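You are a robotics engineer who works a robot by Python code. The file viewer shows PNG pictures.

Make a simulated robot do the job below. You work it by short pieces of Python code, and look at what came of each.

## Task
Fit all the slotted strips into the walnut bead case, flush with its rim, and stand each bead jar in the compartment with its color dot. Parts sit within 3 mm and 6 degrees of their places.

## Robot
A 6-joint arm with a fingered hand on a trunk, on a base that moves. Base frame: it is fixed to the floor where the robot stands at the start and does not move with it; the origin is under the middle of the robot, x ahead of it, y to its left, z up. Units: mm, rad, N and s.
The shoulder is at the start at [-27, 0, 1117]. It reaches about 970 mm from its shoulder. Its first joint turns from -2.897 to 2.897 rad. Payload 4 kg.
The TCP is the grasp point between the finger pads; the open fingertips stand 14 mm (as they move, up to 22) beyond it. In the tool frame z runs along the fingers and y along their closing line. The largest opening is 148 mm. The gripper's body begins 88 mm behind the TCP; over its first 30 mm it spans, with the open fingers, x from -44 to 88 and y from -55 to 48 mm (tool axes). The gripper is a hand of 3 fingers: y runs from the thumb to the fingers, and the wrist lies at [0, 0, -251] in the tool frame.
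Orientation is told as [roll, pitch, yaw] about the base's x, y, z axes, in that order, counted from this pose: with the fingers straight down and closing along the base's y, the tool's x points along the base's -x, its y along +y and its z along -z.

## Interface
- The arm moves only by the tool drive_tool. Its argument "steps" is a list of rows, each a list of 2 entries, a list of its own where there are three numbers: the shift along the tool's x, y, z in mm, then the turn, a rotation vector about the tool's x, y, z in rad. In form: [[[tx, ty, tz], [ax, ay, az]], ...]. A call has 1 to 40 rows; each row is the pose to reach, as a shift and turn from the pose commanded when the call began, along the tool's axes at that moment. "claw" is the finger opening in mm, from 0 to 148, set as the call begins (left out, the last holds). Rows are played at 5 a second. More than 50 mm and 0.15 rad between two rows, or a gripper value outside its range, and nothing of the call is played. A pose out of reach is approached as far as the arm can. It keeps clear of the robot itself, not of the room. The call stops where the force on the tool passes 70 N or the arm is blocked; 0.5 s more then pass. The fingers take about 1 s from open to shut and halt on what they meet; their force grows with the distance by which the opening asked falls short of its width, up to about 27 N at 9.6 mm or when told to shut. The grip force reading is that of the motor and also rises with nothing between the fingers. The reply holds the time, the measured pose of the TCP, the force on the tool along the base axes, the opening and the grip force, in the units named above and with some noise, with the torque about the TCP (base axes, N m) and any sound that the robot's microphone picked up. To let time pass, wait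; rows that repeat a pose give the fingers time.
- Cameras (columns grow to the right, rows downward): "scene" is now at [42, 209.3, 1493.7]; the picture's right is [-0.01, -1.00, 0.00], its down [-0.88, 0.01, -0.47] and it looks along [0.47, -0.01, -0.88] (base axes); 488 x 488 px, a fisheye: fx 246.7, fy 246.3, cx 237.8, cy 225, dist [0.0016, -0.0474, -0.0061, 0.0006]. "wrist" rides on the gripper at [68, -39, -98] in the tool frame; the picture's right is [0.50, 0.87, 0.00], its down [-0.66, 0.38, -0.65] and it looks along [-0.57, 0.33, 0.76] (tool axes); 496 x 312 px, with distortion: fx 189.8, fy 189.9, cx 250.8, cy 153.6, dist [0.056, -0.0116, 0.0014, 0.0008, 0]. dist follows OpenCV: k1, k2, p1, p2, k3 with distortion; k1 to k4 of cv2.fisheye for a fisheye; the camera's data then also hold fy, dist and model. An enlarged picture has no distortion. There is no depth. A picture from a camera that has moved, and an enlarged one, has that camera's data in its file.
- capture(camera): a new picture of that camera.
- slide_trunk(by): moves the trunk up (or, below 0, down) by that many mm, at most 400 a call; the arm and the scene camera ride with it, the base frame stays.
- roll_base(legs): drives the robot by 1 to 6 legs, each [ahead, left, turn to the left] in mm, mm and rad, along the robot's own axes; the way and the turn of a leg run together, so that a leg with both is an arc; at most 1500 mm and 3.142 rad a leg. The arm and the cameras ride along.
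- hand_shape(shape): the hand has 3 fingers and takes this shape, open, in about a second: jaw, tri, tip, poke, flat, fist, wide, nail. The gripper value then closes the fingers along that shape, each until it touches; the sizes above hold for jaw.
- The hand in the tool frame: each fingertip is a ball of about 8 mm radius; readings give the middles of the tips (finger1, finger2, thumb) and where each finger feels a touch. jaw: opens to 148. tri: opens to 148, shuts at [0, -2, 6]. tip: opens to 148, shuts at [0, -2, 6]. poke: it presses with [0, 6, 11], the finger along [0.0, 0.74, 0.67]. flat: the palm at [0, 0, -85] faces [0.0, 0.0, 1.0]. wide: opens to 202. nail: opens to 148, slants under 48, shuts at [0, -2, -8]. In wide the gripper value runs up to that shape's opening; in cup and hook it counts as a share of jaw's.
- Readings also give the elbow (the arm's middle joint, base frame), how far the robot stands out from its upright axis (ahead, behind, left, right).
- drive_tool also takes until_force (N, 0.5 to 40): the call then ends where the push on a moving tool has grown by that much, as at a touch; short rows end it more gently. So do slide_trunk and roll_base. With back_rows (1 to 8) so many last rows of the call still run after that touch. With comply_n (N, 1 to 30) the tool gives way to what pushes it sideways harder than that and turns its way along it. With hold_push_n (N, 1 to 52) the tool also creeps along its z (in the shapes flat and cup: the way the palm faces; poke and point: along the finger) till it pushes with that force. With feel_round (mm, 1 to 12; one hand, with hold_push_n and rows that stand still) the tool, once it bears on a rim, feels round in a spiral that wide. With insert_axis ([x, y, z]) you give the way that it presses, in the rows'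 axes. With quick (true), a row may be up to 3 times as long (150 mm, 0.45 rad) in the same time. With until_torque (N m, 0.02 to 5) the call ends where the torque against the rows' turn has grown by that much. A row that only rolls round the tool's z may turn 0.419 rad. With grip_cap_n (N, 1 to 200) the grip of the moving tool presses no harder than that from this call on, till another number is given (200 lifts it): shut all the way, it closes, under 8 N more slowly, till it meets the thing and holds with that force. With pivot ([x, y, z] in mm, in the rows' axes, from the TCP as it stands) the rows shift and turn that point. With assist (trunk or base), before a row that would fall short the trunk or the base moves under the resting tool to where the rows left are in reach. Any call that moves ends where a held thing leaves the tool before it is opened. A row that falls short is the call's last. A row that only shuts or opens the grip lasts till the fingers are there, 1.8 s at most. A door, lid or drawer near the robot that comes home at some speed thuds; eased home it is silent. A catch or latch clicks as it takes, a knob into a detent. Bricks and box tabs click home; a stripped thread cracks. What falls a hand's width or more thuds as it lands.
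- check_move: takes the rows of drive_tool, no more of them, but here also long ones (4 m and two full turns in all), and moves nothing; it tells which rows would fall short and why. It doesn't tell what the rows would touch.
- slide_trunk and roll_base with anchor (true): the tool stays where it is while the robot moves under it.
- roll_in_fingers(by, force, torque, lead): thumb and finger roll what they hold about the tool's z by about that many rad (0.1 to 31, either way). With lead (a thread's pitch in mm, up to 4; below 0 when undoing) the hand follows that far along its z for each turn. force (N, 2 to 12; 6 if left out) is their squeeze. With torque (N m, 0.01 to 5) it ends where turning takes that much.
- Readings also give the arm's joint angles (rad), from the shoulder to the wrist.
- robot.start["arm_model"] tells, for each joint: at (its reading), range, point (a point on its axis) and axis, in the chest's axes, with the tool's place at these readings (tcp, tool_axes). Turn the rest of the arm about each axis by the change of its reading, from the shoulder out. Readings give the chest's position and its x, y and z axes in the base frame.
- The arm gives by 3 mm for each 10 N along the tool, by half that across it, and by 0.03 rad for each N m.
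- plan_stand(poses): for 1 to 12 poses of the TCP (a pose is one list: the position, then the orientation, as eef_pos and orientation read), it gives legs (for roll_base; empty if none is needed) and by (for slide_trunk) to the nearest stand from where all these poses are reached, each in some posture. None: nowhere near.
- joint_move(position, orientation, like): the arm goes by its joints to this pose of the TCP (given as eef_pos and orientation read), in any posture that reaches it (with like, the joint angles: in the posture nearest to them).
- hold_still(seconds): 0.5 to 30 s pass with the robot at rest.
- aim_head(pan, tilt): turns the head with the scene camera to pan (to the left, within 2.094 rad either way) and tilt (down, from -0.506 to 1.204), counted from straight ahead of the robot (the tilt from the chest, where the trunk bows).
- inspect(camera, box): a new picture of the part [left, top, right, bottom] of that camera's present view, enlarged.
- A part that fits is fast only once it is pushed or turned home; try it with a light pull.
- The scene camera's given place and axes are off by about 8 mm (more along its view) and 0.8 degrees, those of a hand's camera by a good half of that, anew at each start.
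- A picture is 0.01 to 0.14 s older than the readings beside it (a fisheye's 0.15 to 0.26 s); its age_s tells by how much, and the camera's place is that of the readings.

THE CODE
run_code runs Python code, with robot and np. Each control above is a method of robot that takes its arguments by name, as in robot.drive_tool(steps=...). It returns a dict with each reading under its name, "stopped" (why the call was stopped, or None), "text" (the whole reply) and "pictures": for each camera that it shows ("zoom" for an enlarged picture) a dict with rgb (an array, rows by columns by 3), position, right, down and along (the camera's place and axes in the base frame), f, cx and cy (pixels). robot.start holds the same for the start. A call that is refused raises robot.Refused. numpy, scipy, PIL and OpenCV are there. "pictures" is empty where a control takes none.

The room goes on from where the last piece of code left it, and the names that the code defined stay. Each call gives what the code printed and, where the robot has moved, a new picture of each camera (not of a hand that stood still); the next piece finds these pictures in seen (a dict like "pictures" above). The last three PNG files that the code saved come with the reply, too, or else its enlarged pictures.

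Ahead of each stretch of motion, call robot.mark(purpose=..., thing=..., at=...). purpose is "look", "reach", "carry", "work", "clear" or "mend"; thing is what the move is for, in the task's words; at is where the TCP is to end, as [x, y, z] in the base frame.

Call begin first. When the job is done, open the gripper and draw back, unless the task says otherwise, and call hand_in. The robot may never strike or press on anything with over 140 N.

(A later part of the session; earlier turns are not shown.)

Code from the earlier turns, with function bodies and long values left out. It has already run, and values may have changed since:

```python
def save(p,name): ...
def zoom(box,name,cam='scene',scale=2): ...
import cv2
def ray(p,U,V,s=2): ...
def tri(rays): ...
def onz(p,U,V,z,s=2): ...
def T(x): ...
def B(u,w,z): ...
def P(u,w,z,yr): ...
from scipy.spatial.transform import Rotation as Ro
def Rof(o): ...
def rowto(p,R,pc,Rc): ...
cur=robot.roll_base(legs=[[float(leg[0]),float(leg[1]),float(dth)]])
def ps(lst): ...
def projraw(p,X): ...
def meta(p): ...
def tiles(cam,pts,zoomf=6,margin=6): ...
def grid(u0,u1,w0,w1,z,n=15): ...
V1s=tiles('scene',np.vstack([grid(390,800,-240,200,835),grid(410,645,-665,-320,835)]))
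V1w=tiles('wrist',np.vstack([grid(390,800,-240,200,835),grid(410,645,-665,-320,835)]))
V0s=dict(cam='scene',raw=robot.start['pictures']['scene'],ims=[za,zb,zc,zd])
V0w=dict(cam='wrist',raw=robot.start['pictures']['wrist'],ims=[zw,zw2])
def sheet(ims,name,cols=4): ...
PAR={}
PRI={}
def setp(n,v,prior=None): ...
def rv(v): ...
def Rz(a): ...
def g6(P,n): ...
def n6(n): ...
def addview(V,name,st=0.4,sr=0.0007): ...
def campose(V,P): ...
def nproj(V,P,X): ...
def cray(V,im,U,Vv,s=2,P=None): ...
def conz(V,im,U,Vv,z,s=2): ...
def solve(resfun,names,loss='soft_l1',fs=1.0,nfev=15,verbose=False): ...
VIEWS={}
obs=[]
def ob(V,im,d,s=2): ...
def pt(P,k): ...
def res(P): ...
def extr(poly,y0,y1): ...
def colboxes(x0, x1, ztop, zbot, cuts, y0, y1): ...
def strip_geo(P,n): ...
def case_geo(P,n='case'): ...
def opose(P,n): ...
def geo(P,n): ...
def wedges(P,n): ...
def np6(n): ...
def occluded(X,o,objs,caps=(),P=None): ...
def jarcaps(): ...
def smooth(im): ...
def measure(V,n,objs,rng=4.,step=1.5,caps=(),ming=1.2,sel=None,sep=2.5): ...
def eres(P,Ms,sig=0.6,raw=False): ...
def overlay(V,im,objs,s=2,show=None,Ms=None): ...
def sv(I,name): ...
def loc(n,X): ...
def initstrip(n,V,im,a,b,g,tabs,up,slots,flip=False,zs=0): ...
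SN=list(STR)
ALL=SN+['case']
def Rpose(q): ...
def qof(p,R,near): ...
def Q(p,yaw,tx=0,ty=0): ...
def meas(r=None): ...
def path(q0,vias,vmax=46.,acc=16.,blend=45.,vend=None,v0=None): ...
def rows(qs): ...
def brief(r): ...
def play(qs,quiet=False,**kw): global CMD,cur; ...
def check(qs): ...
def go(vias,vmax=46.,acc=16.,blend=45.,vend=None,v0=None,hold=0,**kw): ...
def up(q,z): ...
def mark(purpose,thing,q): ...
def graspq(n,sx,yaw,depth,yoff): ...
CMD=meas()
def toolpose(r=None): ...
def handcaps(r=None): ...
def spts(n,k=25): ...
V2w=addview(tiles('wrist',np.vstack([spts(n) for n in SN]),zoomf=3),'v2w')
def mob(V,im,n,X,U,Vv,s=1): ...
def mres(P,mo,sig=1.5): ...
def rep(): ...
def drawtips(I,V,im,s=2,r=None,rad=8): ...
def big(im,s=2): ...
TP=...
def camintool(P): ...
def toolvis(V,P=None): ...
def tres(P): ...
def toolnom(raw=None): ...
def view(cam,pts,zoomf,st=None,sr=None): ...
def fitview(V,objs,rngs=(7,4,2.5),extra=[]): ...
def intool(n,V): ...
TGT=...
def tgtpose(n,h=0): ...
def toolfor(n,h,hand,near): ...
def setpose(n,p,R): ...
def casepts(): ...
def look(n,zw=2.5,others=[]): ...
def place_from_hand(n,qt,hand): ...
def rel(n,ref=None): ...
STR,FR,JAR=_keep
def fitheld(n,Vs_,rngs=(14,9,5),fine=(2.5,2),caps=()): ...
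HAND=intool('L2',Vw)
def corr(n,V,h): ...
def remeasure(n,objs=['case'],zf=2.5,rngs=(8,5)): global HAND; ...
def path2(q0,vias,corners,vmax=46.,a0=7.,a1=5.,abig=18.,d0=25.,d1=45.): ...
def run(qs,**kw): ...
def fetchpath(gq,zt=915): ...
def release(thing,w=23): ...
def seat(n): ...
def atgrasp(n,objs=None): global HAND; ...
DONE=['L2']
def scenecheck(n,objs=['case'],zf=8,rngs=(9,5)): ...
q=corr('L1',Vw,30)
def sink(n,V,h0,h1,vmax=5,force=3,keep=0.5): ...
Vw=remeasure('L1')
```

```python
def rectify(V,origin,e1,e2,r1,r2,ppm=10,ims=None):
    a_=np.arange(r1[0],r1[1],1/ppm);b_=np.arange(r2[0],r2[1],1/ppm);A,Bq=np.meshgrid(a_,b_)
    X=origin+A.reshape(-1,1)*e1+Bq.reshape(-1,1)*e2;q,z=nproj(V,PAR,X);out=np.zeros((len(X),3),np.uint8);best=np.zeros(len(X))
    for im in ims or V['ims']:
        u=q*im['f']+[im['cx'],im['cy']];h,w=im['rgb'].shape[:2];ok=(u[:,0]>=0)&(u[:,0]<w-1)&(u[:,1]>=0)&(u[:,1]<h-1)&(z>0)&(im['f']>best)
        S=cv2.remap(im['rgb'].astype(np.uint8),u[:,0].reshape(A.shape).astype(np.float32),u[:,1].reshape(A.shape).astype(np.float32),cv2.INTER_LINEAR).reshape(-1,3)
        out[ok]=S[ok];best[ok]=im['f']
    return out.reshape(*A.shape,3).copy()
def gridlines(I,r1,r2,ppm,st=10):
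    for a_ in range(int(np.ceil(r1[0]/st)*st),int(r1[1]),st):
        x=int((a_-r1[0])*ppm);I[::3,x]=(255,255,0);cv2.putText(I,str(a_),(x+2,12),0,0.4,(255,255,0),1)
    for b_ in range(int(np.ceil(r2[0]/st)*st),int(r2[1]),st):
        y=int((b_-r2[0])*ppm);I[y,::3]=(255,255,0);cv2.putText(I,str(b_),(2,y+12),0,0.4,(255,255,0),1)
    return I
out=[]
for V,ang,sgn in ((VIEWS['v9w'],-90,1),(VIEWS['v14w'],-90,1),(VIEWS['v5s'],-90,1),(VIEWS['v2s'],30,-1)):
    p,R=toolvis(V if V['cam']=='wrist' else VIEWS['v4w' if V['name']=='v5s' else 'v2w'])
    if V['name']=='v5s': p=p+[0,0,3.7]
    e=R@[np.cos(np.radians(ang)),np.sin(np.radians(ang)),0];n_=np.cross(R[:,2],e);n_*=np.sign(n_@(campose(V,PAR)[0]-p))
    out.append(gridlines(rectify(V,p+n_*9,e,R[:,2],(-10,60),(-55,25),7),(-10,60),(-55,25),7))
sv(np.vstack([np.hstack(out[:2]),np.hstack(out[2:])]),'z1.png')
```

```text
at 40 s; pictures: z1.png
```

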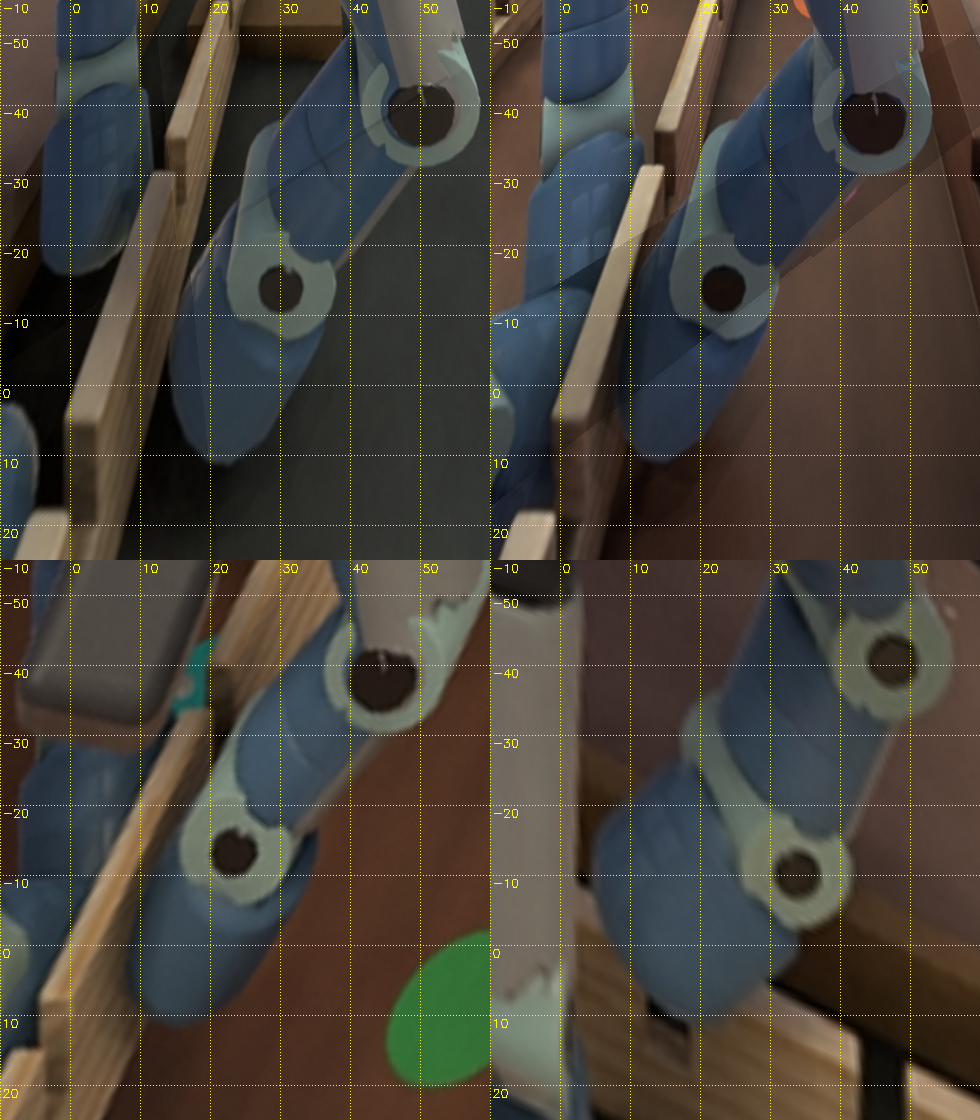

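```python
JN=['red','orange','yellow','green','white','pink','purple','blue','black','teal']
setp('jar_R',15.8);setp('jar_r',15.2);setp('jar_h',44);setp('jar_z0',823.3,0.3)
def ringmeasure(V,c,rad,half,rng=4,objs=None,caps=(),ming=3):
    o,R=campose(V,PAR);a0=np.arctan2(*(c-o)[1::-1]);an=a0+{'far':np.linspace(-1.45,1.45,30),'near':np.pi+np.linspace(-1.2,1.2,24),'all':np.linspace(0,2*np.pi,48,endpoint=False)}[half]
    E=np.stack([np.cos(an),np.sin(an),0*an],1);X=c+rad*E;q,z=nproj(V,PAR,X);tq=nproj(V,PAR,X+np.cross([0,0,1.],E)*.1)[0]-q;tq/=np.linalg.norm(tq,axis=1,keepdims=True);nq=np.stack([-tq[:,1],tq[:,0]],1)
    ok=(z>20)&~occluded(X+[0,0,0.3],o,objs if objs is not None else ALL,list(caps)+V.get('caps',[]));out=[]
    for i in np.where(ok)[0]:
        cand=[im for im in V['ims'] if rng+4<q[i,0]*im['f']+im['cx']<im['rgb'].shape[1]-rng-5 and rng+4<q[i,1]*im['f']+im['cy']<im['rgb'].shape[0]-rng-5]
        if not cand: continue
        im=max(cand,key=lambda m:m['f']);f=im['f'];ss=np.arange(-rng-1,rng+1.01,.5);G=q[i]*f+[im['cx'],im['cy']]+ss[:,None]*nq[i]
        S=cv2.remap(smooth(im),G[None,:,0].astype(np.float32),G[None,:,1].astype(np.float32),cv2.INTER_LINEAR)[0];g=np.linalg.norm(S[2:]-S[:-2],axis=1);j=g.argmax()
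        if 0<j<len(g)-1 and g[j]>ming: out.append((*E[i],*(q[i]+nq[i]*(ss[j+1]+.25*(g[j-1]-g[j+1])/(g[j-1]-2*g[j]+g[j+1]))/f),*nq[i],f))
    return np.array(out).reshape(-1,8)
def ringres(V,P,c,rad,m): return ((nproj(V,P,c+rad*m[:,:3])[0]-m[:,3:5])*m[:,5:7]).sum(1)*m[:,7]
for k in JN:
    x,_=tri([(campose(V,PAR)[0],(lambda d:d/np.linalg.norm(d))(campose(V,PAR)[1]@[q[0],q[1],1])) for V,kk,q,f in obs if kk=='j'+k])
    V,_,q,f=[o for o in obs if o[1]=='j'+k and o[0] is V1s][0];o,R=campose(V,PAR);d=R@[q[0],q[1],1];X=o+d*(867-o[2])/d[2]
    setp('j'+k+'_x',X[0]);setp('j'+k+'_y',X[1]);JAR[k]=X
def jc(P,k,top): return np.array([P['j'+k+'_x'],P['j'+k+'_y'],P['jar_z0']+(P['jar_h'] if top else 0)])
for rng in (5,3,2.5):
    JM=[]
    for k in JN:
        oc=[(JAR[j]-[0,0,6],JAR[j]-[0,0,36],19.) for j in JN if j!=k]
        for V in (V0s,V1s,V0w,V1w,V2w):
            if V['cam']=='wrist' and not V.get('caps'): V['caps']=handcaps(dict(eef_pos=TP[V['name']][0],orientation=[0,0,0 if V is V0w else .558],fingertips=robot.start['fingertips']))
            for top in (1,0):
                m=ringmeasure(V,jc(PAR,k,top),PAR['jar_R' if top else 'jar_r'],'far' if top else 'near',rng,objs=[n for n in SN if n[0]!='L'],caps=oc)
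                if len(m): JM.append((V,k,top,m))
    f_=lambda P:np.concatenate([ringres(V,P,jc(P,k,top),P['jar_R' if top else 'jar_r'],m) for V,k,top,m in JM])
    solve(f_,['jar_R','jar_r','jar_h','jar_z0']+['j'+k+'_'+a_ for k in JN for a_ in 'xy'],loss='cauchy',nfev=10)
print(np.median(abs(f_(PAR))),[round(PAR[k],2) for k in ['jar_R','jar_r','jar_h','jar_z0']])
for k in JN: JAR[k]=jc(PAR,k,1);print(k,np.round(JAR[k],1),np.round(T(JAR[k]),1))
DOT={}
for k in JN:
    V,_,q,f=[o for o in obs if o[1]=='d'+k and o[0] is V0s][0];o,R=campose(V,PAR);d=R@[q[0],q[1],1];X=o+d*(PAR['case_z']-27.3-o[2])/d[2];DOT[k]=loc('case',X);print(k,np.round(DOT[k],1))
print(np.round(loc('S1',JAR['teal']),1),np.round(loc('S3',JAR['purple']),1))
```

```text
0.30481366273537325 [14.67, 13.73, 45.48, 823.47]
red [231.8 452.8 869. ] [478.3 173.1 869. ]
orange [255.8 407.1 869. ] [464.7 123.3 869. ]
yellow [301.2 444.4 869. ] [523.3 119.6 869. ]
green [312.9 315.3 869. ] [443.8  17.2 869. ]
white [344.  264.5 869. ] [432.  -41.1 869. ]
pink [420.6 313.1 869. ] [521.1 -57.9 869. ]
purple [495.7 347.6 869. ] [599.6 -83.9 869. ]
blue [438.4 212.  869. ] [ 465.2 -143.9  869. ]
black [409.6 149.6 869. ] [ 401.6 -169.9  869. ]
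teal [649.1 337.8 869. ] [ 705.1 -195.6  869. ]
red [-122.4  -67.8  -27.3]
orange [-122.3   63.5  -27.3]
yellow [-13.1 -67.8 -27.3]
green [ 78.9 -67.9 -27.3]
white [126.1 -67.8 -27.3]
pink [-70.3  63.7 -27.3]
purple [ 75.8  63.9 -27.3]
blue [-66.2 -67.7 -27.3]
black [126.   63.9 -27.3]
teal [126.1  -4.  -27.3]
[31.1 38.1 17.6] [-74.   -1.9  17.9]
at 40 s; pictures: none, as the robot has not moved
```

```python
def play(qs,quiet=False,**kw):
    global CMD,cur,LASTQ
    prev=CMD.copy();off0=meas()-CMD
    cur=robot.drive_tool(steps=rows(qs),**kw);LASTQ=np.vstack([prev,qs])
    CMD=np.array(qs[-1],float)
    if "on the row's line" in cur['text']:
        z=meas()[2]-0.4;o=np.argsort(LASTQ[1:,2]);CMD=np.array([np.interp(z,LASTQ[1:,2][o],LASTQ[1:,k][o]) for k in range(6)])
    elif 'commanded pose is now' in cur['text']: CMD=meas()
    if not quiet or cur['stopped']: brief(cur)
    return cur
qp=qof(np.array([697.5,40.6,860.1]),Rof([-0.02,0.031,2.299]),-3.99)-[-0.78,-0.95,1.01,0.0034,0.0015,0.0045]
CMD=np.array([qp[0]-0.1,qp[1]+0.18,848.0,qp[3]+0.0012,qp[4],qp[5]]);print(CMD)
for n in SN:
    PRI.pop(n+'_a',None);PRI.pop(n+'_b',None)
DONE.append('L1');seat('L1')
OFF=np.array([0.4,0.3,-0.5,0.001,-0.001,0.0])
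release('second long slotted strip',22)
gq=graspq('C2',-2,-0.87,7.5,-3.9)
mark('reach','cross strip',gq)
r=run(fetchpath(gq))
Vg=atgrasp('C2')
zz=zoom([170,70,330,190],'z1.png',cam='wrist');zs2=zoom([305,165,410,245],'z2.png')
```

```text
[698.18    41.73   848.      -3.9861  -0.0113  -0.0401]
t: 46.9 | eef_pos: [417.7, 475.2, 848.8] | orientation: [-0.003, 0.003, -0.879] | force: [0.9, -0.6, 0.7] | wrist_torque: [0.0, -0.03, -0.01] | grip_width: 21.7 | gripper_force: 0.1 | fingertips: [[15.8, 8.3, 6.5], [-15.7, 10.4, 6.2], [-0.3, -19.3, 6.0]] | joint angles: [-0.562, 0.805, 0.0, 1.415, -0.099, 0.805, 0.494] | joints allow a turn about the tool's z of: [2.443, -3.491]
v15w 297 med 0.21 [ 1.1783  0.4504  0.572  -0.0011  0.0027  0.0022]
strip in tool [ 2.06 -3.63 -2.4 ] x axis [1.     0.0028 0.0041] vis-cmd [-0.58 -0.49 -0.41] [0.0018 0.0042 0.0018]
at 47 s; pictures: scene, wrist, z1.png, z2.png
```

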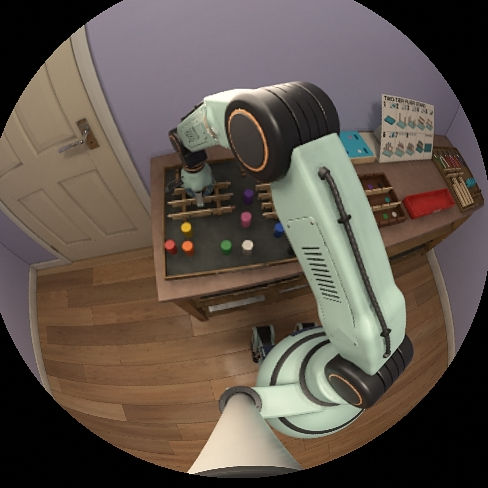

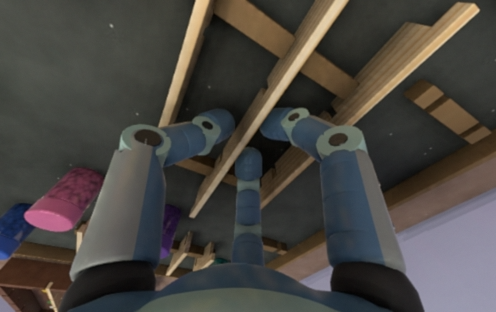

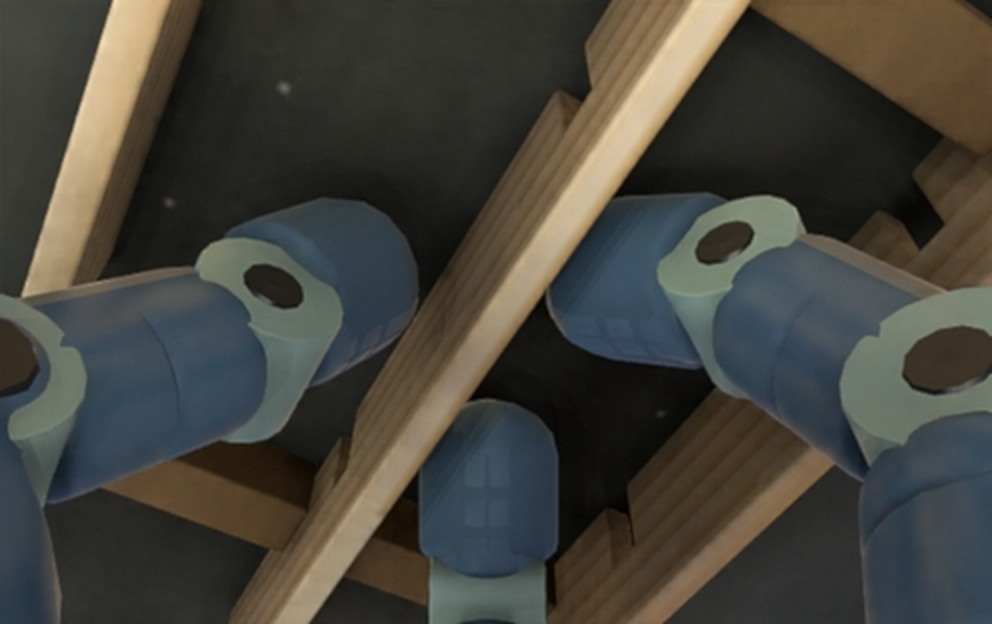

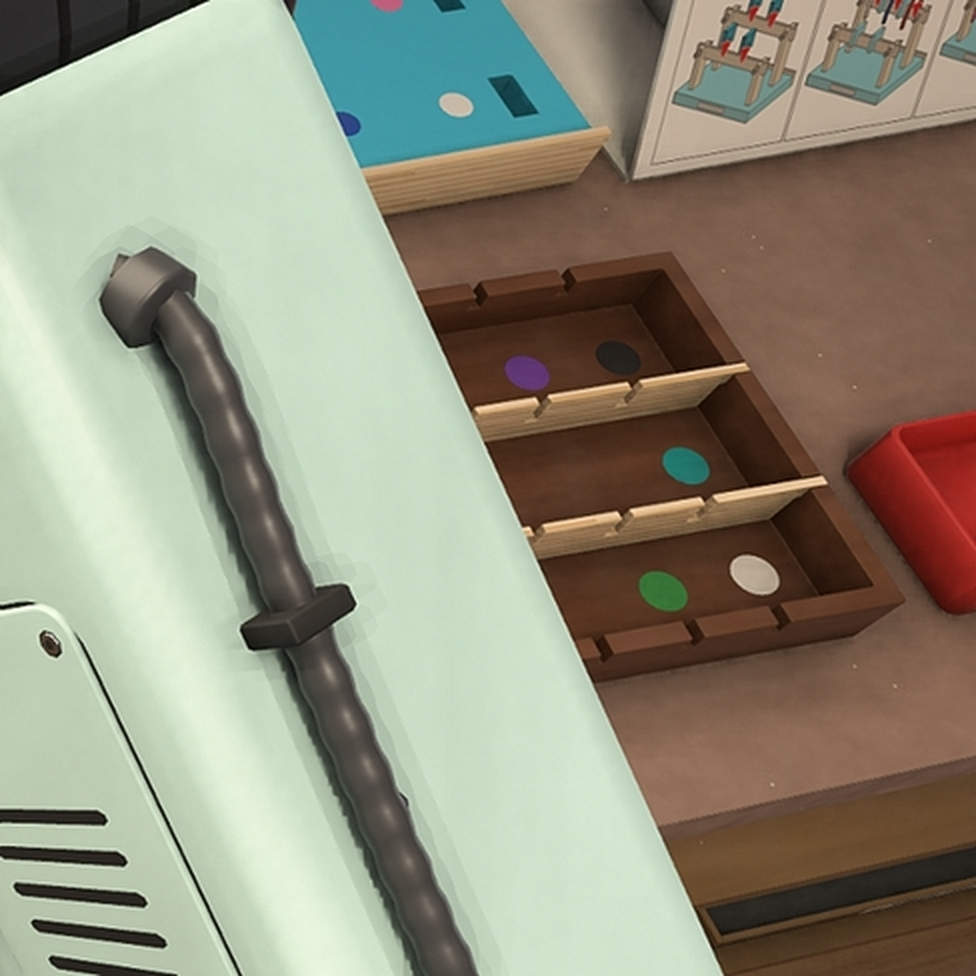

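```python
def carry(n,thing,near,h=32,zt=922,cap=18):
    global Vw
    hv=toolfor(n,h,HAND,near);hv[4:]=0;hv+=OFFC
    qs=path2(CMD,[up(CMD,zt),up(hv,zt),hv],[(zt-CMD[2]-34,70),(70,zt-hv[2]-14)],a0=6,a1=4.5,d1=35)
    c=check(qs);assert c.startswith('every'),c
    play([CMD],claw=0,grip_cap_n=cap)
    mark('carry',thing,toolfor(n,0,HAND,near))
    play(qs)
    Vw=remeasure(n,rngs=(16,10,5))
def showw(n,name='z1.png'):
    zW=zoom([90,0,420,260],name,cam='wrist');sv(overlay(Vw,zW,['case',n]+DONE,Ms=Vw['M']),name)
def fitplaced(V,ns,keys=('x','y','yaw','a')):
    for n in ns:
        for k in ('x','y'): PRI[n+'_'+k]=(tgtpose(n)[0]['xy'.index(k)],0.6)
        PRI[n+'_a']=(0,0.02);PRI[n+'_yaw']=(PAR[n+'_yaw'],0.005 if n[0]!='S' else 0.02)
        for rng in (4,2.5):
            M=[m for m in (measure(v,n,ALL,rng,caps=jarcaps()) for v in (V if isinstance(V,list) else [V])) if m]
            if M: sd=solve(lambda P:eres(P,M,1.),[n+'_'+k for k in keys],loss='cauchy',nfev=8)
        for k in np6(n): PRI.pop(k,None)
        if M:
            pt_,Rt=tgtpose(n);p,R=opose(PAR,n);print(' ',n,sum(len(m['t']) for m in M),'off seat',np.round(Rt.T@(p-pt_),2),np.round(Ro.from_matrix(Rt.T@R).as_rotvec(),4))
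OFFC=np.array([-0.3,1.2,-0.6,-0.001,-0.001,0.003])
carry('C2','cross strip',-2.41)
fitplaced(Vw,['L1','L2']);showw('C2')
Vs=scenecheck('C2');fitplaced(Vs,['L1','L2'])
```

```text
t: 48.0 | eef_pos: [417.6, 475.3, 849.2] | orientation: [-0.003, 0.003, -0.879] | force: [0.4, -0.4, -0.6] | mean force: [0.22, -0.17, 0.03] | wrist_torque: [-0.01, 0.01, -0.04] | grip_width: 4.5 | gripper_force: 12.6 | fingertips: [[7.2, 5.1, 7.4], [-9.0, 5.6, 6.1], [-0.3, -12.2, 6.8]] | touch: [[6.4, -2.0, 6.9], [-8.1, -0.9, 6.1], [-0.1, -7.4, 5.8]] | joint angles: [-0.564, 0.803, 0.0, 1.417, -0.099, 0.805, 0.494] | joints allow a turn about the tool's z of: [2.443, -3.491]
t: 52.4 | eef_pos: [710.8, -14.4, 883.5] | orientation: [0.0, -0.006, -2.413] | force: [-0.6, -0.5, 0.3] | wrist_torque: [0.03, 0.02, 0.01] | grip_width: 4.1 | gripper_force: 18.1 | fingertips: [[5.1, 4.4, 5.8], [-5.3, 4.2, 5.2], [0.3, -10.3, 5.9]] | touch: [-, -, [-0.7, -6.2, 6.3]] | joint angles: [0.478, 0.653, 0.0, 1.604, 0.087, 0.766, 0.864] | joints allow a turn about the tool's z of: [2.094, -3.84]
v16w 317 med 0.22 [ 0.0874  0.1022 -1.5017  0.0001  0.0003 -0.002 ]
C2 [('v16w', 103, 0.13)] sd [0.1198 0.3698 0.8403 0.0021 0.0044 0.0068]
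in hand [ 2.16 -4.07 -4.75] change [ 0.11 -0.44 -2.35] [-0.0429 -0.0267  0.0082]
C2 in its seat frame: centre [ 1.66  0.8  33.95] rot [-0.048  -0.019   0.0079]
   end -105 top [ 1.68 -0.08 31.99] bottom [ 2.21 -1.38 32.02]
   end 105 top [ 1.64  1.67 35.92] bottom [ 2.16  0.36 35.96]
  L1 261 off seat [0.03 0.09 0.  ] [ 0.0004 -0.     -0.0001]
  L2 127 off seat [ 0.37 -0.09 -0.  ] [-0.0095 -0.      0.0006]
v17s 767 med 0.2 [-0.4007 -0.4335  0.1581 -0.0002  0.0006  0.0005]
C2 [('v17s', 167, 0.15)] sd [2.3597 0.8321 2.5086 0.0064 0.0055 0.0077]
scene only:
C2 in its seat frame: centre [ 2.67 -2.22 31.83] rot [-0.0458 -0.0129  0.0084]
   end -105 top [ 2.69 -3.13 30.51] bottom [ 3.04 -4.38 30.54]
   end 105 top [ 2.66 -1.31 33.16] bottom [ 3.02 -2.56 33.19]
  L1 242 off seat [ 0.11 -0.   -0.  ] [ 0.0044 -0.     -0.0001]
  L2 346 off seat [ 0.48 -0.18 -0.  ] [0.0035 0.     0.0007]
at 52 s; pictures: scene, wrist, z1.png
```

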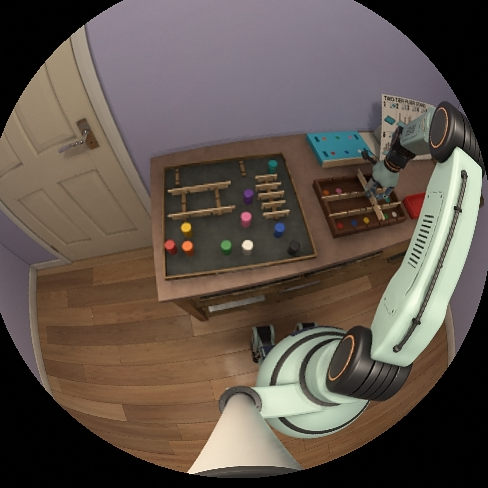

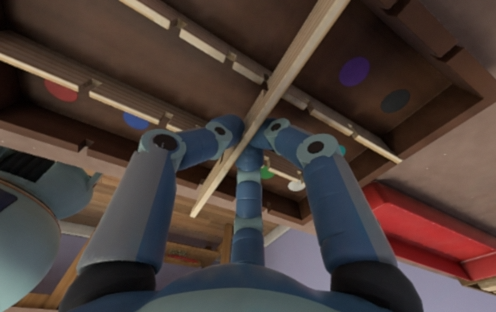

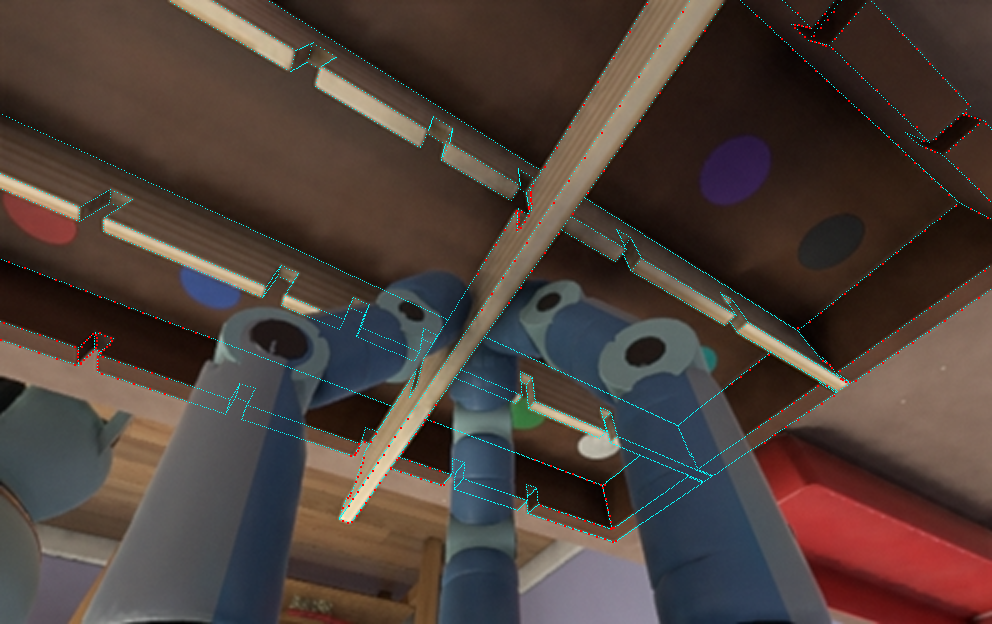

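```python
def joint(n,Vw,Vs,prior,lag=(0.7,3.),rngs=(6,4),objs=None):
    global HAND
    for k,s_ in zip('xyz',(lag[0],lag[0],lag[1])): setp('lag_'+k,0,s_)
    def lagged(P):
        P2=dict(P)
        for k in 'xyz': P2[n+'_'+k]+=P['lag_'+k]
        return P2
    pT,RT=toolvis(Vw)
    def pri(P):
        p,R=opose(P,n);return (RT.T@(p+R@prior[0]-pT)-prior[1])/prior[2]
    for i,rng in enumerate(list(rngs)+[2.5,2]):
        so=i<len(rngs);Mw=[m for m in [measure(Vw,n,ALL,rng,silonly=so,ming=4 if so else 1.5,step=0.8)] if m]
        keep={n+'_'+k:PAR[n+'_'+k] for k in 'xyz'};PAR.update({k:lagged(PAR)[k] for k in keep})
        Msc=[m for m in [measure(Vs,n,ALL,rng+(4 if i==0 else 0),silonly=so,ming=4 if so else 1.5)] if m] if Vs else [];PAR.update(keep)
        sg=max(0.8,rng/3)
        f=lambda P:np.concatenate([eres(P,Mw,sg),eres(lagged(P),Msc,sg) if Msc else [],pri(P)])
        sd=solve(f,np6(n)+['lag_x','lag_y','lag_z'],loss='soft_l1' if i==0 else 'cauchy',nfev=10)
    print(n,'wrist',sum(len(m['t']) for m in Mw),round(float(np.median(abs(eres(PAR,Mw,raw=True)))),2),'scene',sum(len(m['t']) for m in Msc),round(float(np.median(abs(eres(lagged(PAR),Msc,raw=True)))),2) if Msc else None,
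          'lag',[round(PAR['lag_'+k],2) for k in 'xyz'],'prior res',np.round(pri(PAR),1),'sd',np.array(list(sd.values()))[:6])
    h2=intool(n,Vw);print('in hand',np.round(h2[0],2),'change',np.round(h2[0]-HAND[0],2),np.round(Ro.from_matrix(HAND[1].T@h2[1]).as_rotvec(),4));HAND=h2;rel(n)
    Vw['M']=Vw.get('M',[])+Mw
def gripprior(hand,first=True):
    Xs=hand[1].T@(np.array([0,-3.8,5.5])-hand[0]);Xs[1]=0
    Xt=hand[0]+hand[1]@Xs
    if first: return Xs,np.array([Xt[0],-3.75,Xt[2]-1.4]),np.array([0.5,0.25,0.45])
    return Xs,Xt,np.array([0.25,0.15,0.25])
H0=(np.array([2.06,-3.63,-2.4]),np.array([[1,0.0028,0.0041],[0.0028,-1,0],[0.0041,0,-1]]))
for m in [tiles('wrist',spts('C2'),5)]: Vw['ims']+=m['ims']
joint('C2',Vw,Vs,gripprior(H0))
```

```text
C2 wrist 111 0.22 scene 168 0.16 lag [0.81, -0.59, 0.84] prior res [0.1 1.9 0.3] sd [0.0445 0.0931 0.1764 0.0005 0.0013 0.0012]
in hand [ 1.99 -3.64 -3.67] change [-0.17  0.43  1.08] [ 0.0032  0.0098 -0.0025]
C2 in its seat frame: centre [ 1.49  0.36 32.88] rot [-0.0448 -0.0093  0.0052]
   end -105 top [ 1.49 -0.2  31.92] bottom [ 1.75 -1.42 31.95]
   end 105 top [ 1.48  0.93 33.83] bottom [ 1.74 -0.3  33.86]
at 52 s; pictures: 339_zoom.png, 340_zoom.png, 341_zoom.png
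```

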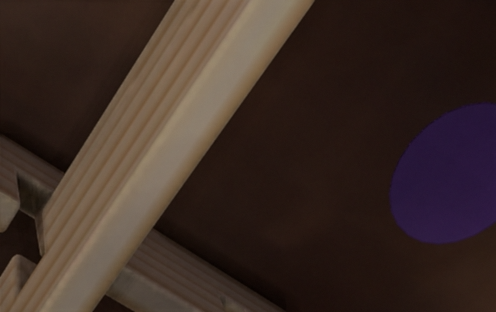

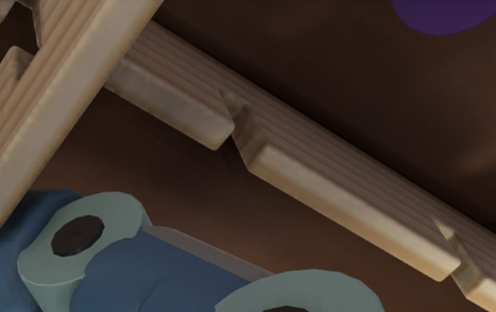

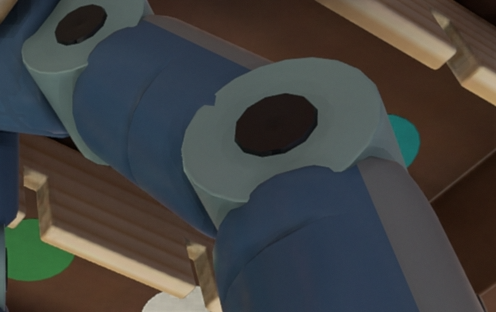

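```python
for n in ('C1','C2','C3'): TGT[n]=(TGT[n][0]+0.15,0,np.pi/2)
TGT['C1'],TGT['C3']=(100.15,0,np.pi/2),(-91.85,0,np.pi/2)
def look2(n,first=None,scene=True):
    global Vw,Vs
    prior=gripprior(first) if first is not None else gripprior(HAND,False)
    place_from_hand(n,toolnom(),HAND)
    Vw=view('wrist',np.vstack([casepts(),spts(n)]),2.2);Vw['ims']+=tiles('wrist',spts(n),4.5)['ims']
    for rng in (8,5,2.5,2.5):
        M=[m for m in (measure(Vw,o,ALL,rng,caps=jarcaps()) for o in ['case']) if m]
        solve(lambda P:eres(P,M,max(1,rng/3)),n6(Vw['name']),loss='cauchy',nfev=8)
    Vw['M']=M
    print(Vw['name'],sum(len(m['t']) for m in M),'med',round(float(np.median(abs(eres(PAR,M,raw=True)))),2),np.array([PAR[k] for k in n6(Vw['name'])]))
    place_from_hand(n,qof(*toolvis(Vw),CMD[3]),HAND)
    Vs=None
    if scene: Vs=view('scene',np.vstack([casepts(),spts(n)]),7.5);fitview(Vs,['case'],(3,2.5))
    joint(n,Vw,Vs,prior,rngs=(14,9,5) if first is not None else (6,4))
def shows(n,name='z2.png',half=20):
    raw=Vs['raw'] if Vs else robot.capture(camera='scene')['pictures']['scene'];u=projraw(raw,tgtpose(n)[0])[0]
    return zoom([int(u[0]-half),int(u[1]-half),int(u[0]+half),int(u[1]+half)],name)
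q=corr('C2',Vw,29.5);print(q-CMD)
r=play(np.array([CMD+(q-CMD)*0.5,q]))
look2('C2');showw('C2')
```

```text
vis-cmd [1.22 0.07 0.24] [ 0.0005 -0.0021 -0.0009]
[-0.9301 -1.2699 -3.5161 -0.0051  0.0275  0.0366]
t: 53.1 | eef_pos: [710.7, -14.7, 880.3] | orientation: [-0.046, -0.008, -2.423] | force: [-0.2, -0.5, -0.2] | wrist_torque: [0.01, -0.02, -0.01] | grip_width: 4.1 | gripper_force: 18.1 | fingertips: [[5.1, 4.4, 5.8], [-4.3, 3.9, 5.0], [0.3, -10.3, 5.9]] | touch: [-, -, [0.1, -5.5, 6.3]] | joint angles: [0.496, 0.674, 0.0, 1.573, 0.134, 0.813, 0.824] | joints allow a turn about the tool's z of: [2.094, -3.84]
v18w 311 med 0.26 [ 1.3528 -0.2481 -1.4401  0.0007  0.002   0.0008]
v19s 771 med 0.17 [ 0.0383 -0.1525  0.2836 -0.0001  0.0002 -0.0001]
C2 wrist 112 0.23 scene 175 0.45 lag [-0.91, -0.23, 0.58] prior res [-0.9  0.9  1.8] sd [0.0477 0.0939 0.1988 0.0005 0.0015 0.0014]
in hand [ 1.81 -3.49 -3.21] change [-0.18  0.15  0.46] [ 0.0009  0.0041 -0.0008]
C2 in its seat frame: centre [ 0.29 -0.25 30.12] rot [ 0.0023 -0.0008 -0.0048]
   end -105 top [ 0.29  0.26 30.04] bottom [ 0.31  0.32 30.04]
   end 105 top [ 0.29 -0.76 30.21] bottom [ 0.31 -0.69 30.21]
at 53 s; pictures: scene, wrist, z1.png
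```

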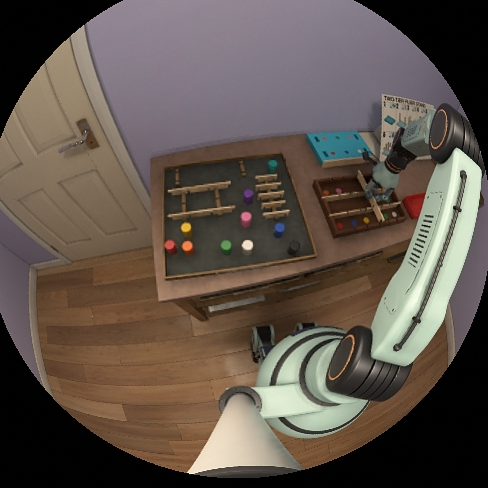

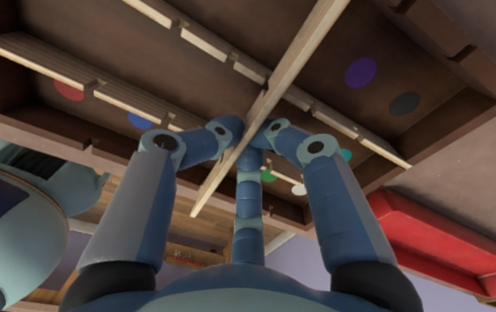

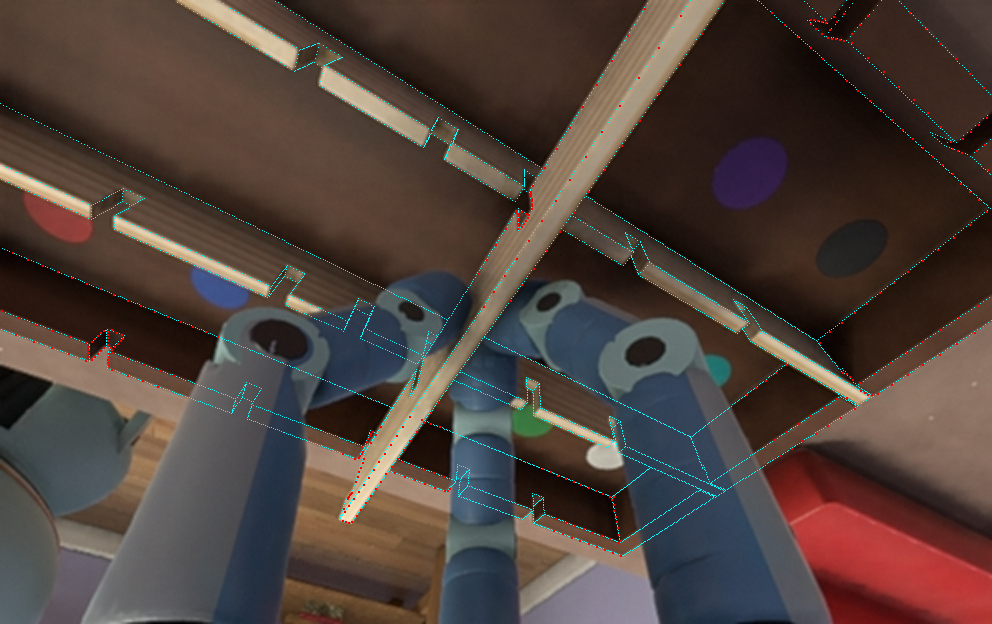

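```python
HAND=(HAND[0]-np.array([-0.18,0.15,0.46]),HAND[1]@rv([0.0009,0.0041,-0.0008]).T)
place_from_hand('C2',qof(*toolvis(Vw),CMD[3]),HAND);rel('C2')
def quick(n,refit=True):
    # case pose from the wrist view; held strip checked against the known in-hand pose
    global Vw,Vs,HAND
    place_from_hand(n,toolnom(),HAND)
    Vw=view('wrist',np.vstack([casepts(),spts(n)]),2.2);Vs=None
    for rng in (8,5,2.5,2.5):
        M=[m for m in (measure(Vw,o,ALL,rng,caps=jarcaps()) for o in ['case']) if m]
        solve(lambda P:eres(P,M,max(1,rng/3)),n6(Vw['name']),loss='cauchy',nfev=8)
    Vw['M']=M
    print(Vw['name'],sum(len(m['t']) for m in M),'med',round(float(np.median(abs(eres(PAR,M,raw=True)))),2),np.array([PAR[k] for k in n6(Vw['name'])]))
    place_from_hand(n,qof(*toolvis(Vw),CMD[3]),HAND)
    Vw['ims']+=tiles('wrist',spts(n),4.5)['ims']
    m=measure(Vw,n,ALL,7,silonly=True,ming=4,step=0.8);e=abs(eres(PAR,[m],raw=True));print('held outline px: median %.2f, 80%% %.2f'%(np.median(e),np.percentile(e,80)))
    if np.median(e)>0.8 or np.percentile(e,80)>2:
        rel(n);print('  moved in the grip, refit:');pr=gripprior(HAND,False);joint(n,Vw,None,pr,rngs=(14,9,5))
    else: rel(n)
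r=sink('C2',Vw,29.2,17,keep=0.5)
quick('C2');z_=shows('C2')
```

```text
C2 in its seat frame: centre [ 0.47 -0.12 30.59] rot [ 0.0014 -0.0049 -0.004 ]
   end -105 top [ 0.47  0.3  30.08] bottom [ 0.61  0.34 30.08]
   end 105 top [ 0.47 -0.55 31.1 ] bottom [ 0.6  -0.51 31.1 ]
vis-cmd [1.64 0.3  1.31] [-0.0035  0.0024 -0.0038]
vis-cmd [1.64 0.3  1.31] [-0.0035  0.0024 -0.0038]
t: 54.6 | eef_pos: [709.0, -14.5, 867.1] | orientation: [-0.044, -0.009, -2.413] | force: [-0.7, 0.0, 0.6] | wrist_torque: [0.0, 0.05, 0.04] | grip_width: 4.1 | gripper_force: 17.6 | fingertips: [[5.1, 4.4, 5.8], [-4.3, 3.9, 5.0], [0.3, -10.3, 5.9]] | touch: [-, -, [0.2, -5.6, 6.2]] | joint angles: [0.494, 0.696, 0.0, 1.576, 0.136, 0.785, 0.812] | joints allow a turn about the tool's z of: [2.094, -3.84]
v20w 247 med 0.24 [ 1.6124 -0.3114 -0.7427  0.0014  0.0009  0.0004]
held outline px: median 3.20, 80% 4.34
C2 in its seat frame: centre [-1.4   0.21 16.07] rot [ 0.0024 -0.0049  0.0041]
   end -105 top [-1.4  -0.22 15.55] bottom [-1.27 -0.15 15.55]
   end 105 top [-1.41  0.63 16.59] bottom [-1.27  0.7  16.59]
  moved in the grip, refit:
C2 wrist 104 0.16 scene 0 None lag [0.0, 0.0, 0.0] prior res [-0.2 -0.2 -0.2] sd [0.089  0.1097 0.2088 0.0006 0.0016 0.0021]
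in hand [ 2.23 -3.65 -3.67] change [ 0.24 -0.01  0.  ] [0.0026 0.0309 0.0007]
C2 in its seat frame: centre [-1.17  0.21 16.07] rot [0.0049 0.0259 0.0048]
   end -105 top [-1.13 -0.29 18.78] bottom [-1.84 -0.16 18.79]
   end 105 top [-1.2   0.72 13.36] bottom [-1.91  0.86 13.37]
at 55 s; pictures: scene, wrist, z2.png
```

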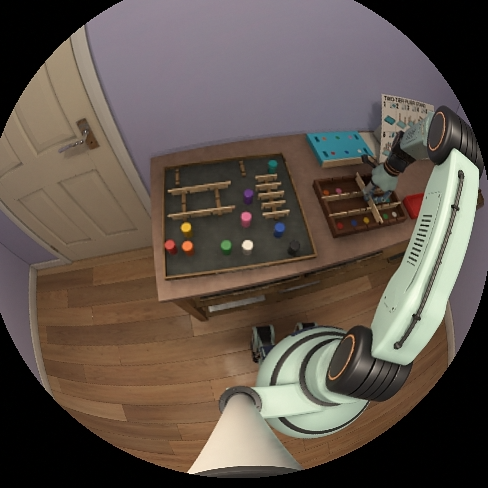

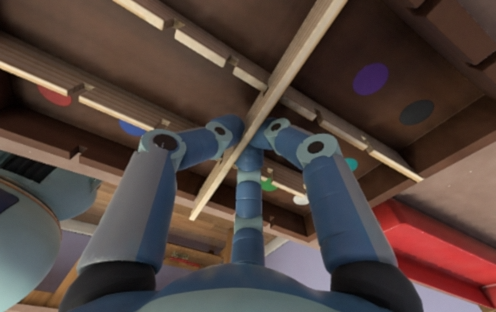

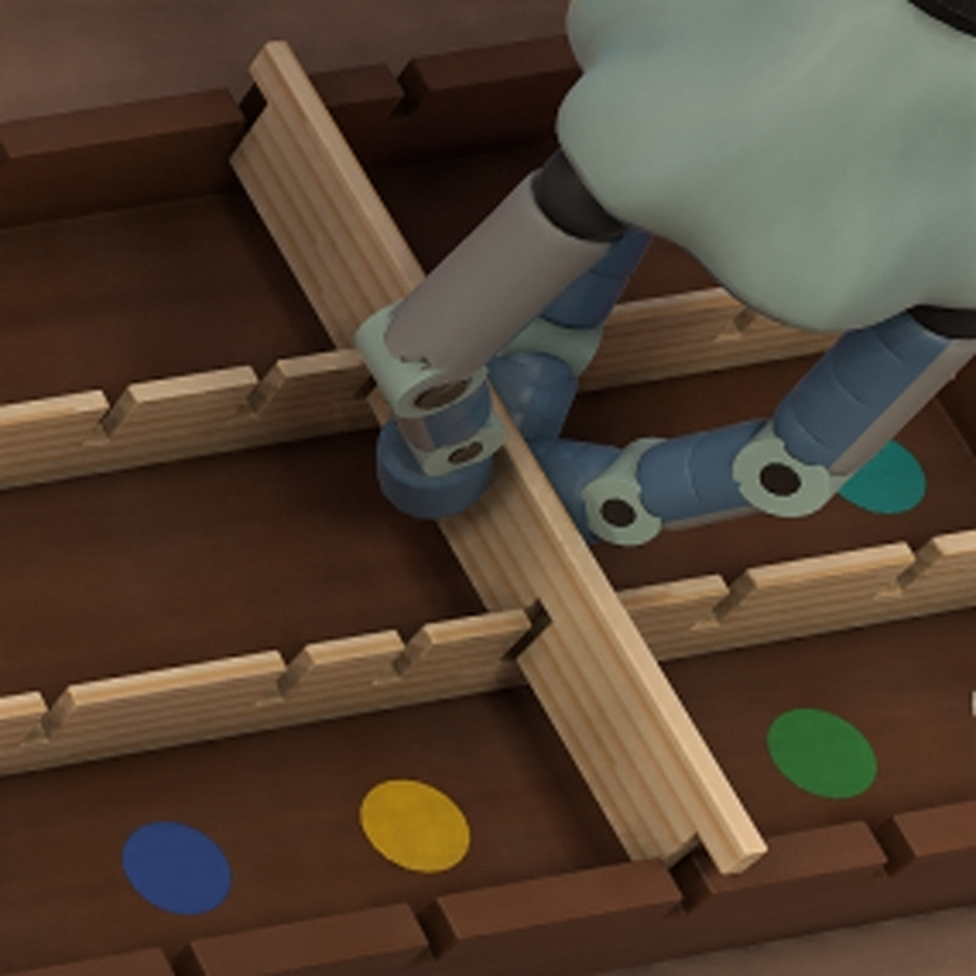

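```python
Vs=view('scene',np.vstack([casepts(),spts('C2')]),7.5);fitview(Vs,['case'],(4,3,2.5))
print(VIEWS['v19s']['p'],Vs['p'],toolnom(),CMD)
sv0={k:PAR[k] for k in np6('C2')}
fitheld('C2',[Vs],rngs=(9,5));rel('C2');PAR.update(sv0)
z1=zoom([225,55,310,108],'z1.png',cam='wrist');sv(overlay(Vw,z1,['case','L1','L2','C2']),'z1.png')
z2=zoom([160,175,245,228],'z2.png',cam='wrist');sv(overlay(Vw,z2,['case','L1','L2','C2']),'z2.png')
u=projraw(Vs['raw'],tgtpose('C2')[0])[0];z3=zoom([int(u[0]-20),int(u[1]-20),int(u[0]+20),int(u[1]+20)],'z3.png');sv(overlay(Vs,z3,['case','L1','L2','C2']),'z3.png')
```

```text
v21s 762 med 0.19 [ 0.0111 -0.1777  0.3127 -0.0001  0.0003 -0.    ]
[ 105.3  152.8 1493.7] [ 105.2  152.9 1493.7] [707.8925 -15.8963 865.3437  -2.4156   0.0283   0.0381] [709.342  -15.174  865.1553  -2.4161   0.0243   0.041 ]
C2 [('v21s', 153, 0.15)] sd [2.868  0.993  3.1129 0.0075 0.0065 0.0089]
C2 in its seat frame: centre [-0.99  0.19 17.31] rot [-0.0018  0.0147  0.0036]
   end -105 top [-0.98 -0.19 18.85] bottom [-1.38 -0.23 18.86]
   end 105 top [-1.    0.56 15.78] bottom [-1.4   0.51 15.78]
at 55 s; pictures: z1.png, z2.png, z3.png
```

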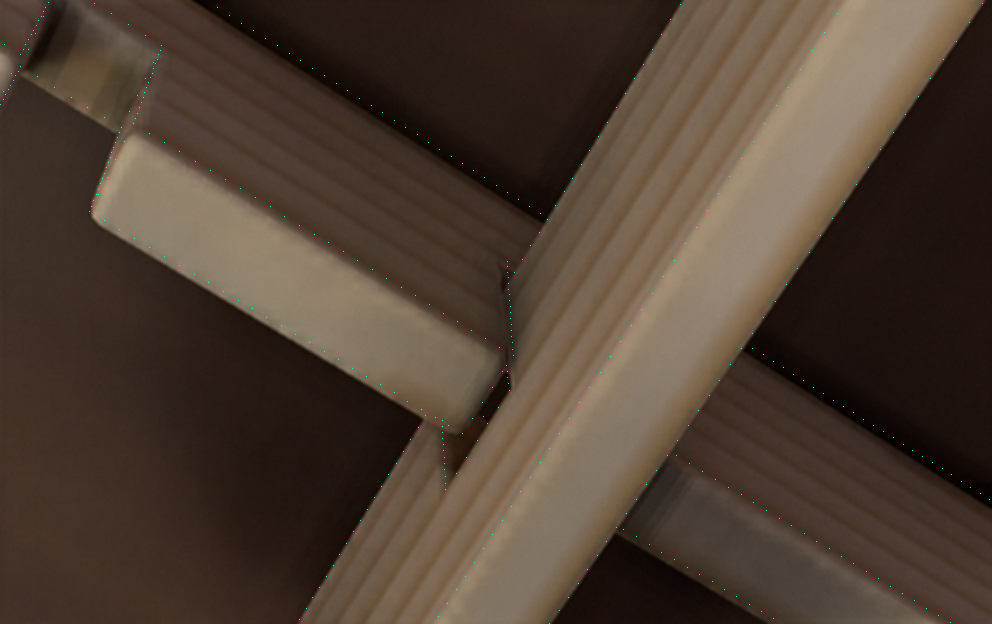

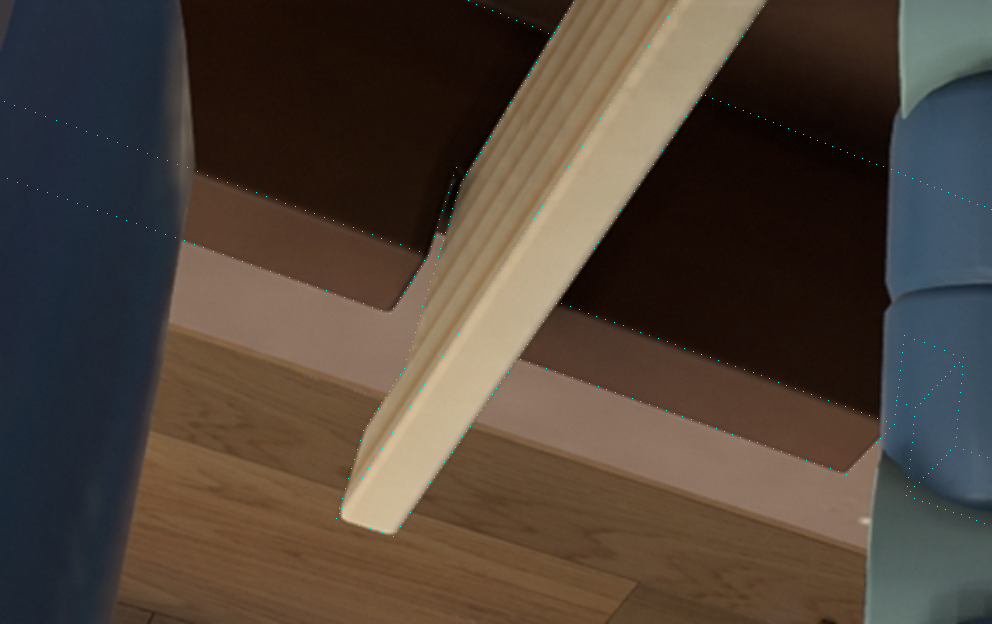

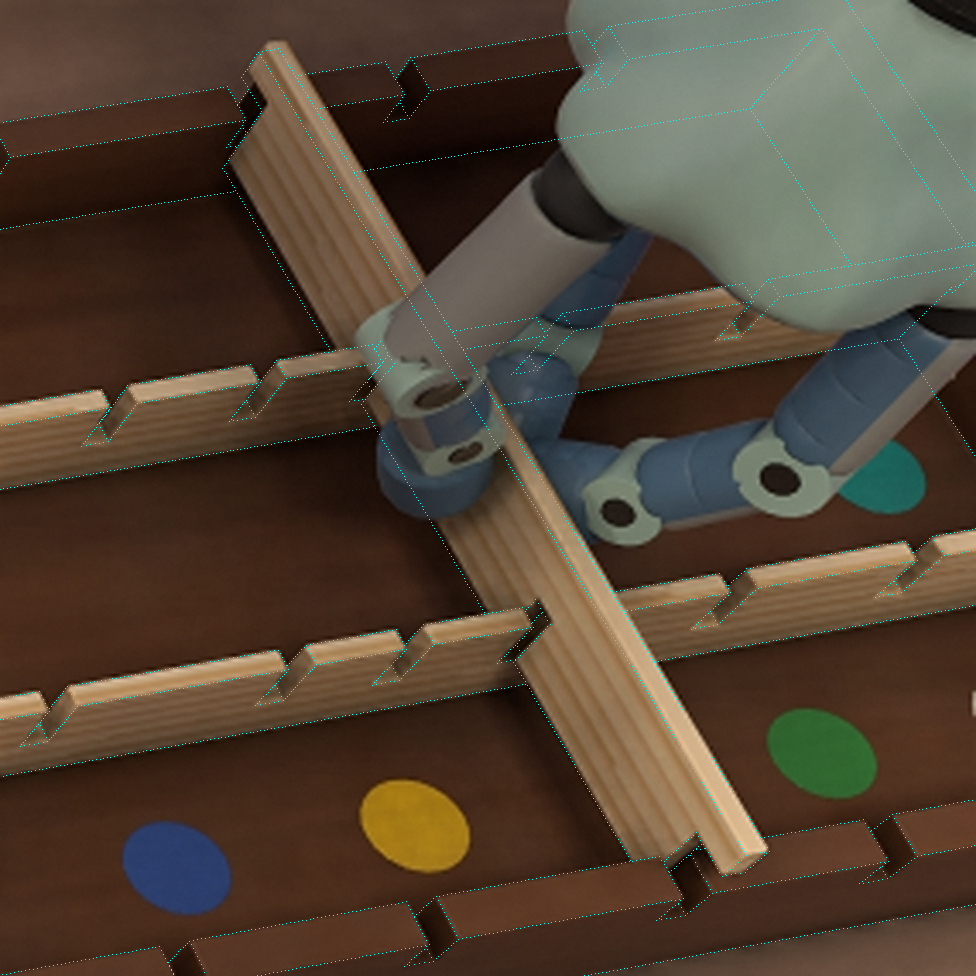

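```python
q=corr('C2',Vw,16.2);q1=q.copy();q1[2]+=0.8;q1[4:]=CMD[4:]+0.3*(q[4:]-CMD[4:]);print(q-CMD)
r=play(np.array([q1,q]))
quick('C2');z_=shows('C2')
```

```text
vis-cmd [ 0.48 -0.45  0.37] [ 0.0007  0.0051 -0.0043]
[ 1.0844  0.6624  0.0937 -0.0042  0.0136 -0.0229]
t: 55.3 | eef_pos: [709.7, -17.1, 866.2] | orientation: [-0.041, 0.012, -2.419] | force: [0.4, -0.4, 0.8] | wrist_torque: [-0.01, -0.01, 0.02] | grip_width: 4.1 | gripper_force: 17.9 | fingertips: [[5.1, 4.4, 5.8], [-4.3, 3.9, 5.0], [0.3, -10.3, 5.9]] | touch: [-, -, [0.2, -7.0, 5.9]] | joint angles: [0.499, 0.689, 0.0, 1.593, 0.157, 0.759, 0.796] | joints allow a turn about the tool's z of: [2.094, -3.665]
v22w 282 med 0.35 [ 1.492  -0.3371 -0.7703  0.0011  0.0009 -0.0013]
held outline px: median 2.73, 80% 4.79
C2 in its seat frame: centre [-0.19 -0.85 16.15] rot [0.001  0.0064 0.0001]
   end -105 top [-0.18 -0.86 16.81] bottom [-0.36 -0.84 16.81]
   end 105 top [-0.19 -0.84 15.49] bottom [-0.36 -0.81 15.49]
  moved in the grip, refit:
C2 wrist 109 0.17 scene 0 None lag [0.0, 0.0, 0.0] prior res [-0.  -0.1 -0.2] sd [0.0542 0.0877 0.2046 0.0006 0.0016 0.0019]
in hand [ 1.98 -3.65 -3.79] change [-0.25 -0.01 -0.12] [ 0.0014 -0.0268 -0.0018]
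C2 in its seat frame: centre [-0.44 -0.85 16.26] rot [ 0.0024 -0.0205 -0.0017]
   end -105 top [-0.41 -0.67 14.12] bottom [ 0.15 -0.61 14.13]
   end 105 top [-0.46 -1.03 18.41] bottom [ 0.1  -0.96 18.41]
at 55 s; pictures: scene, wrist, z2.png
```

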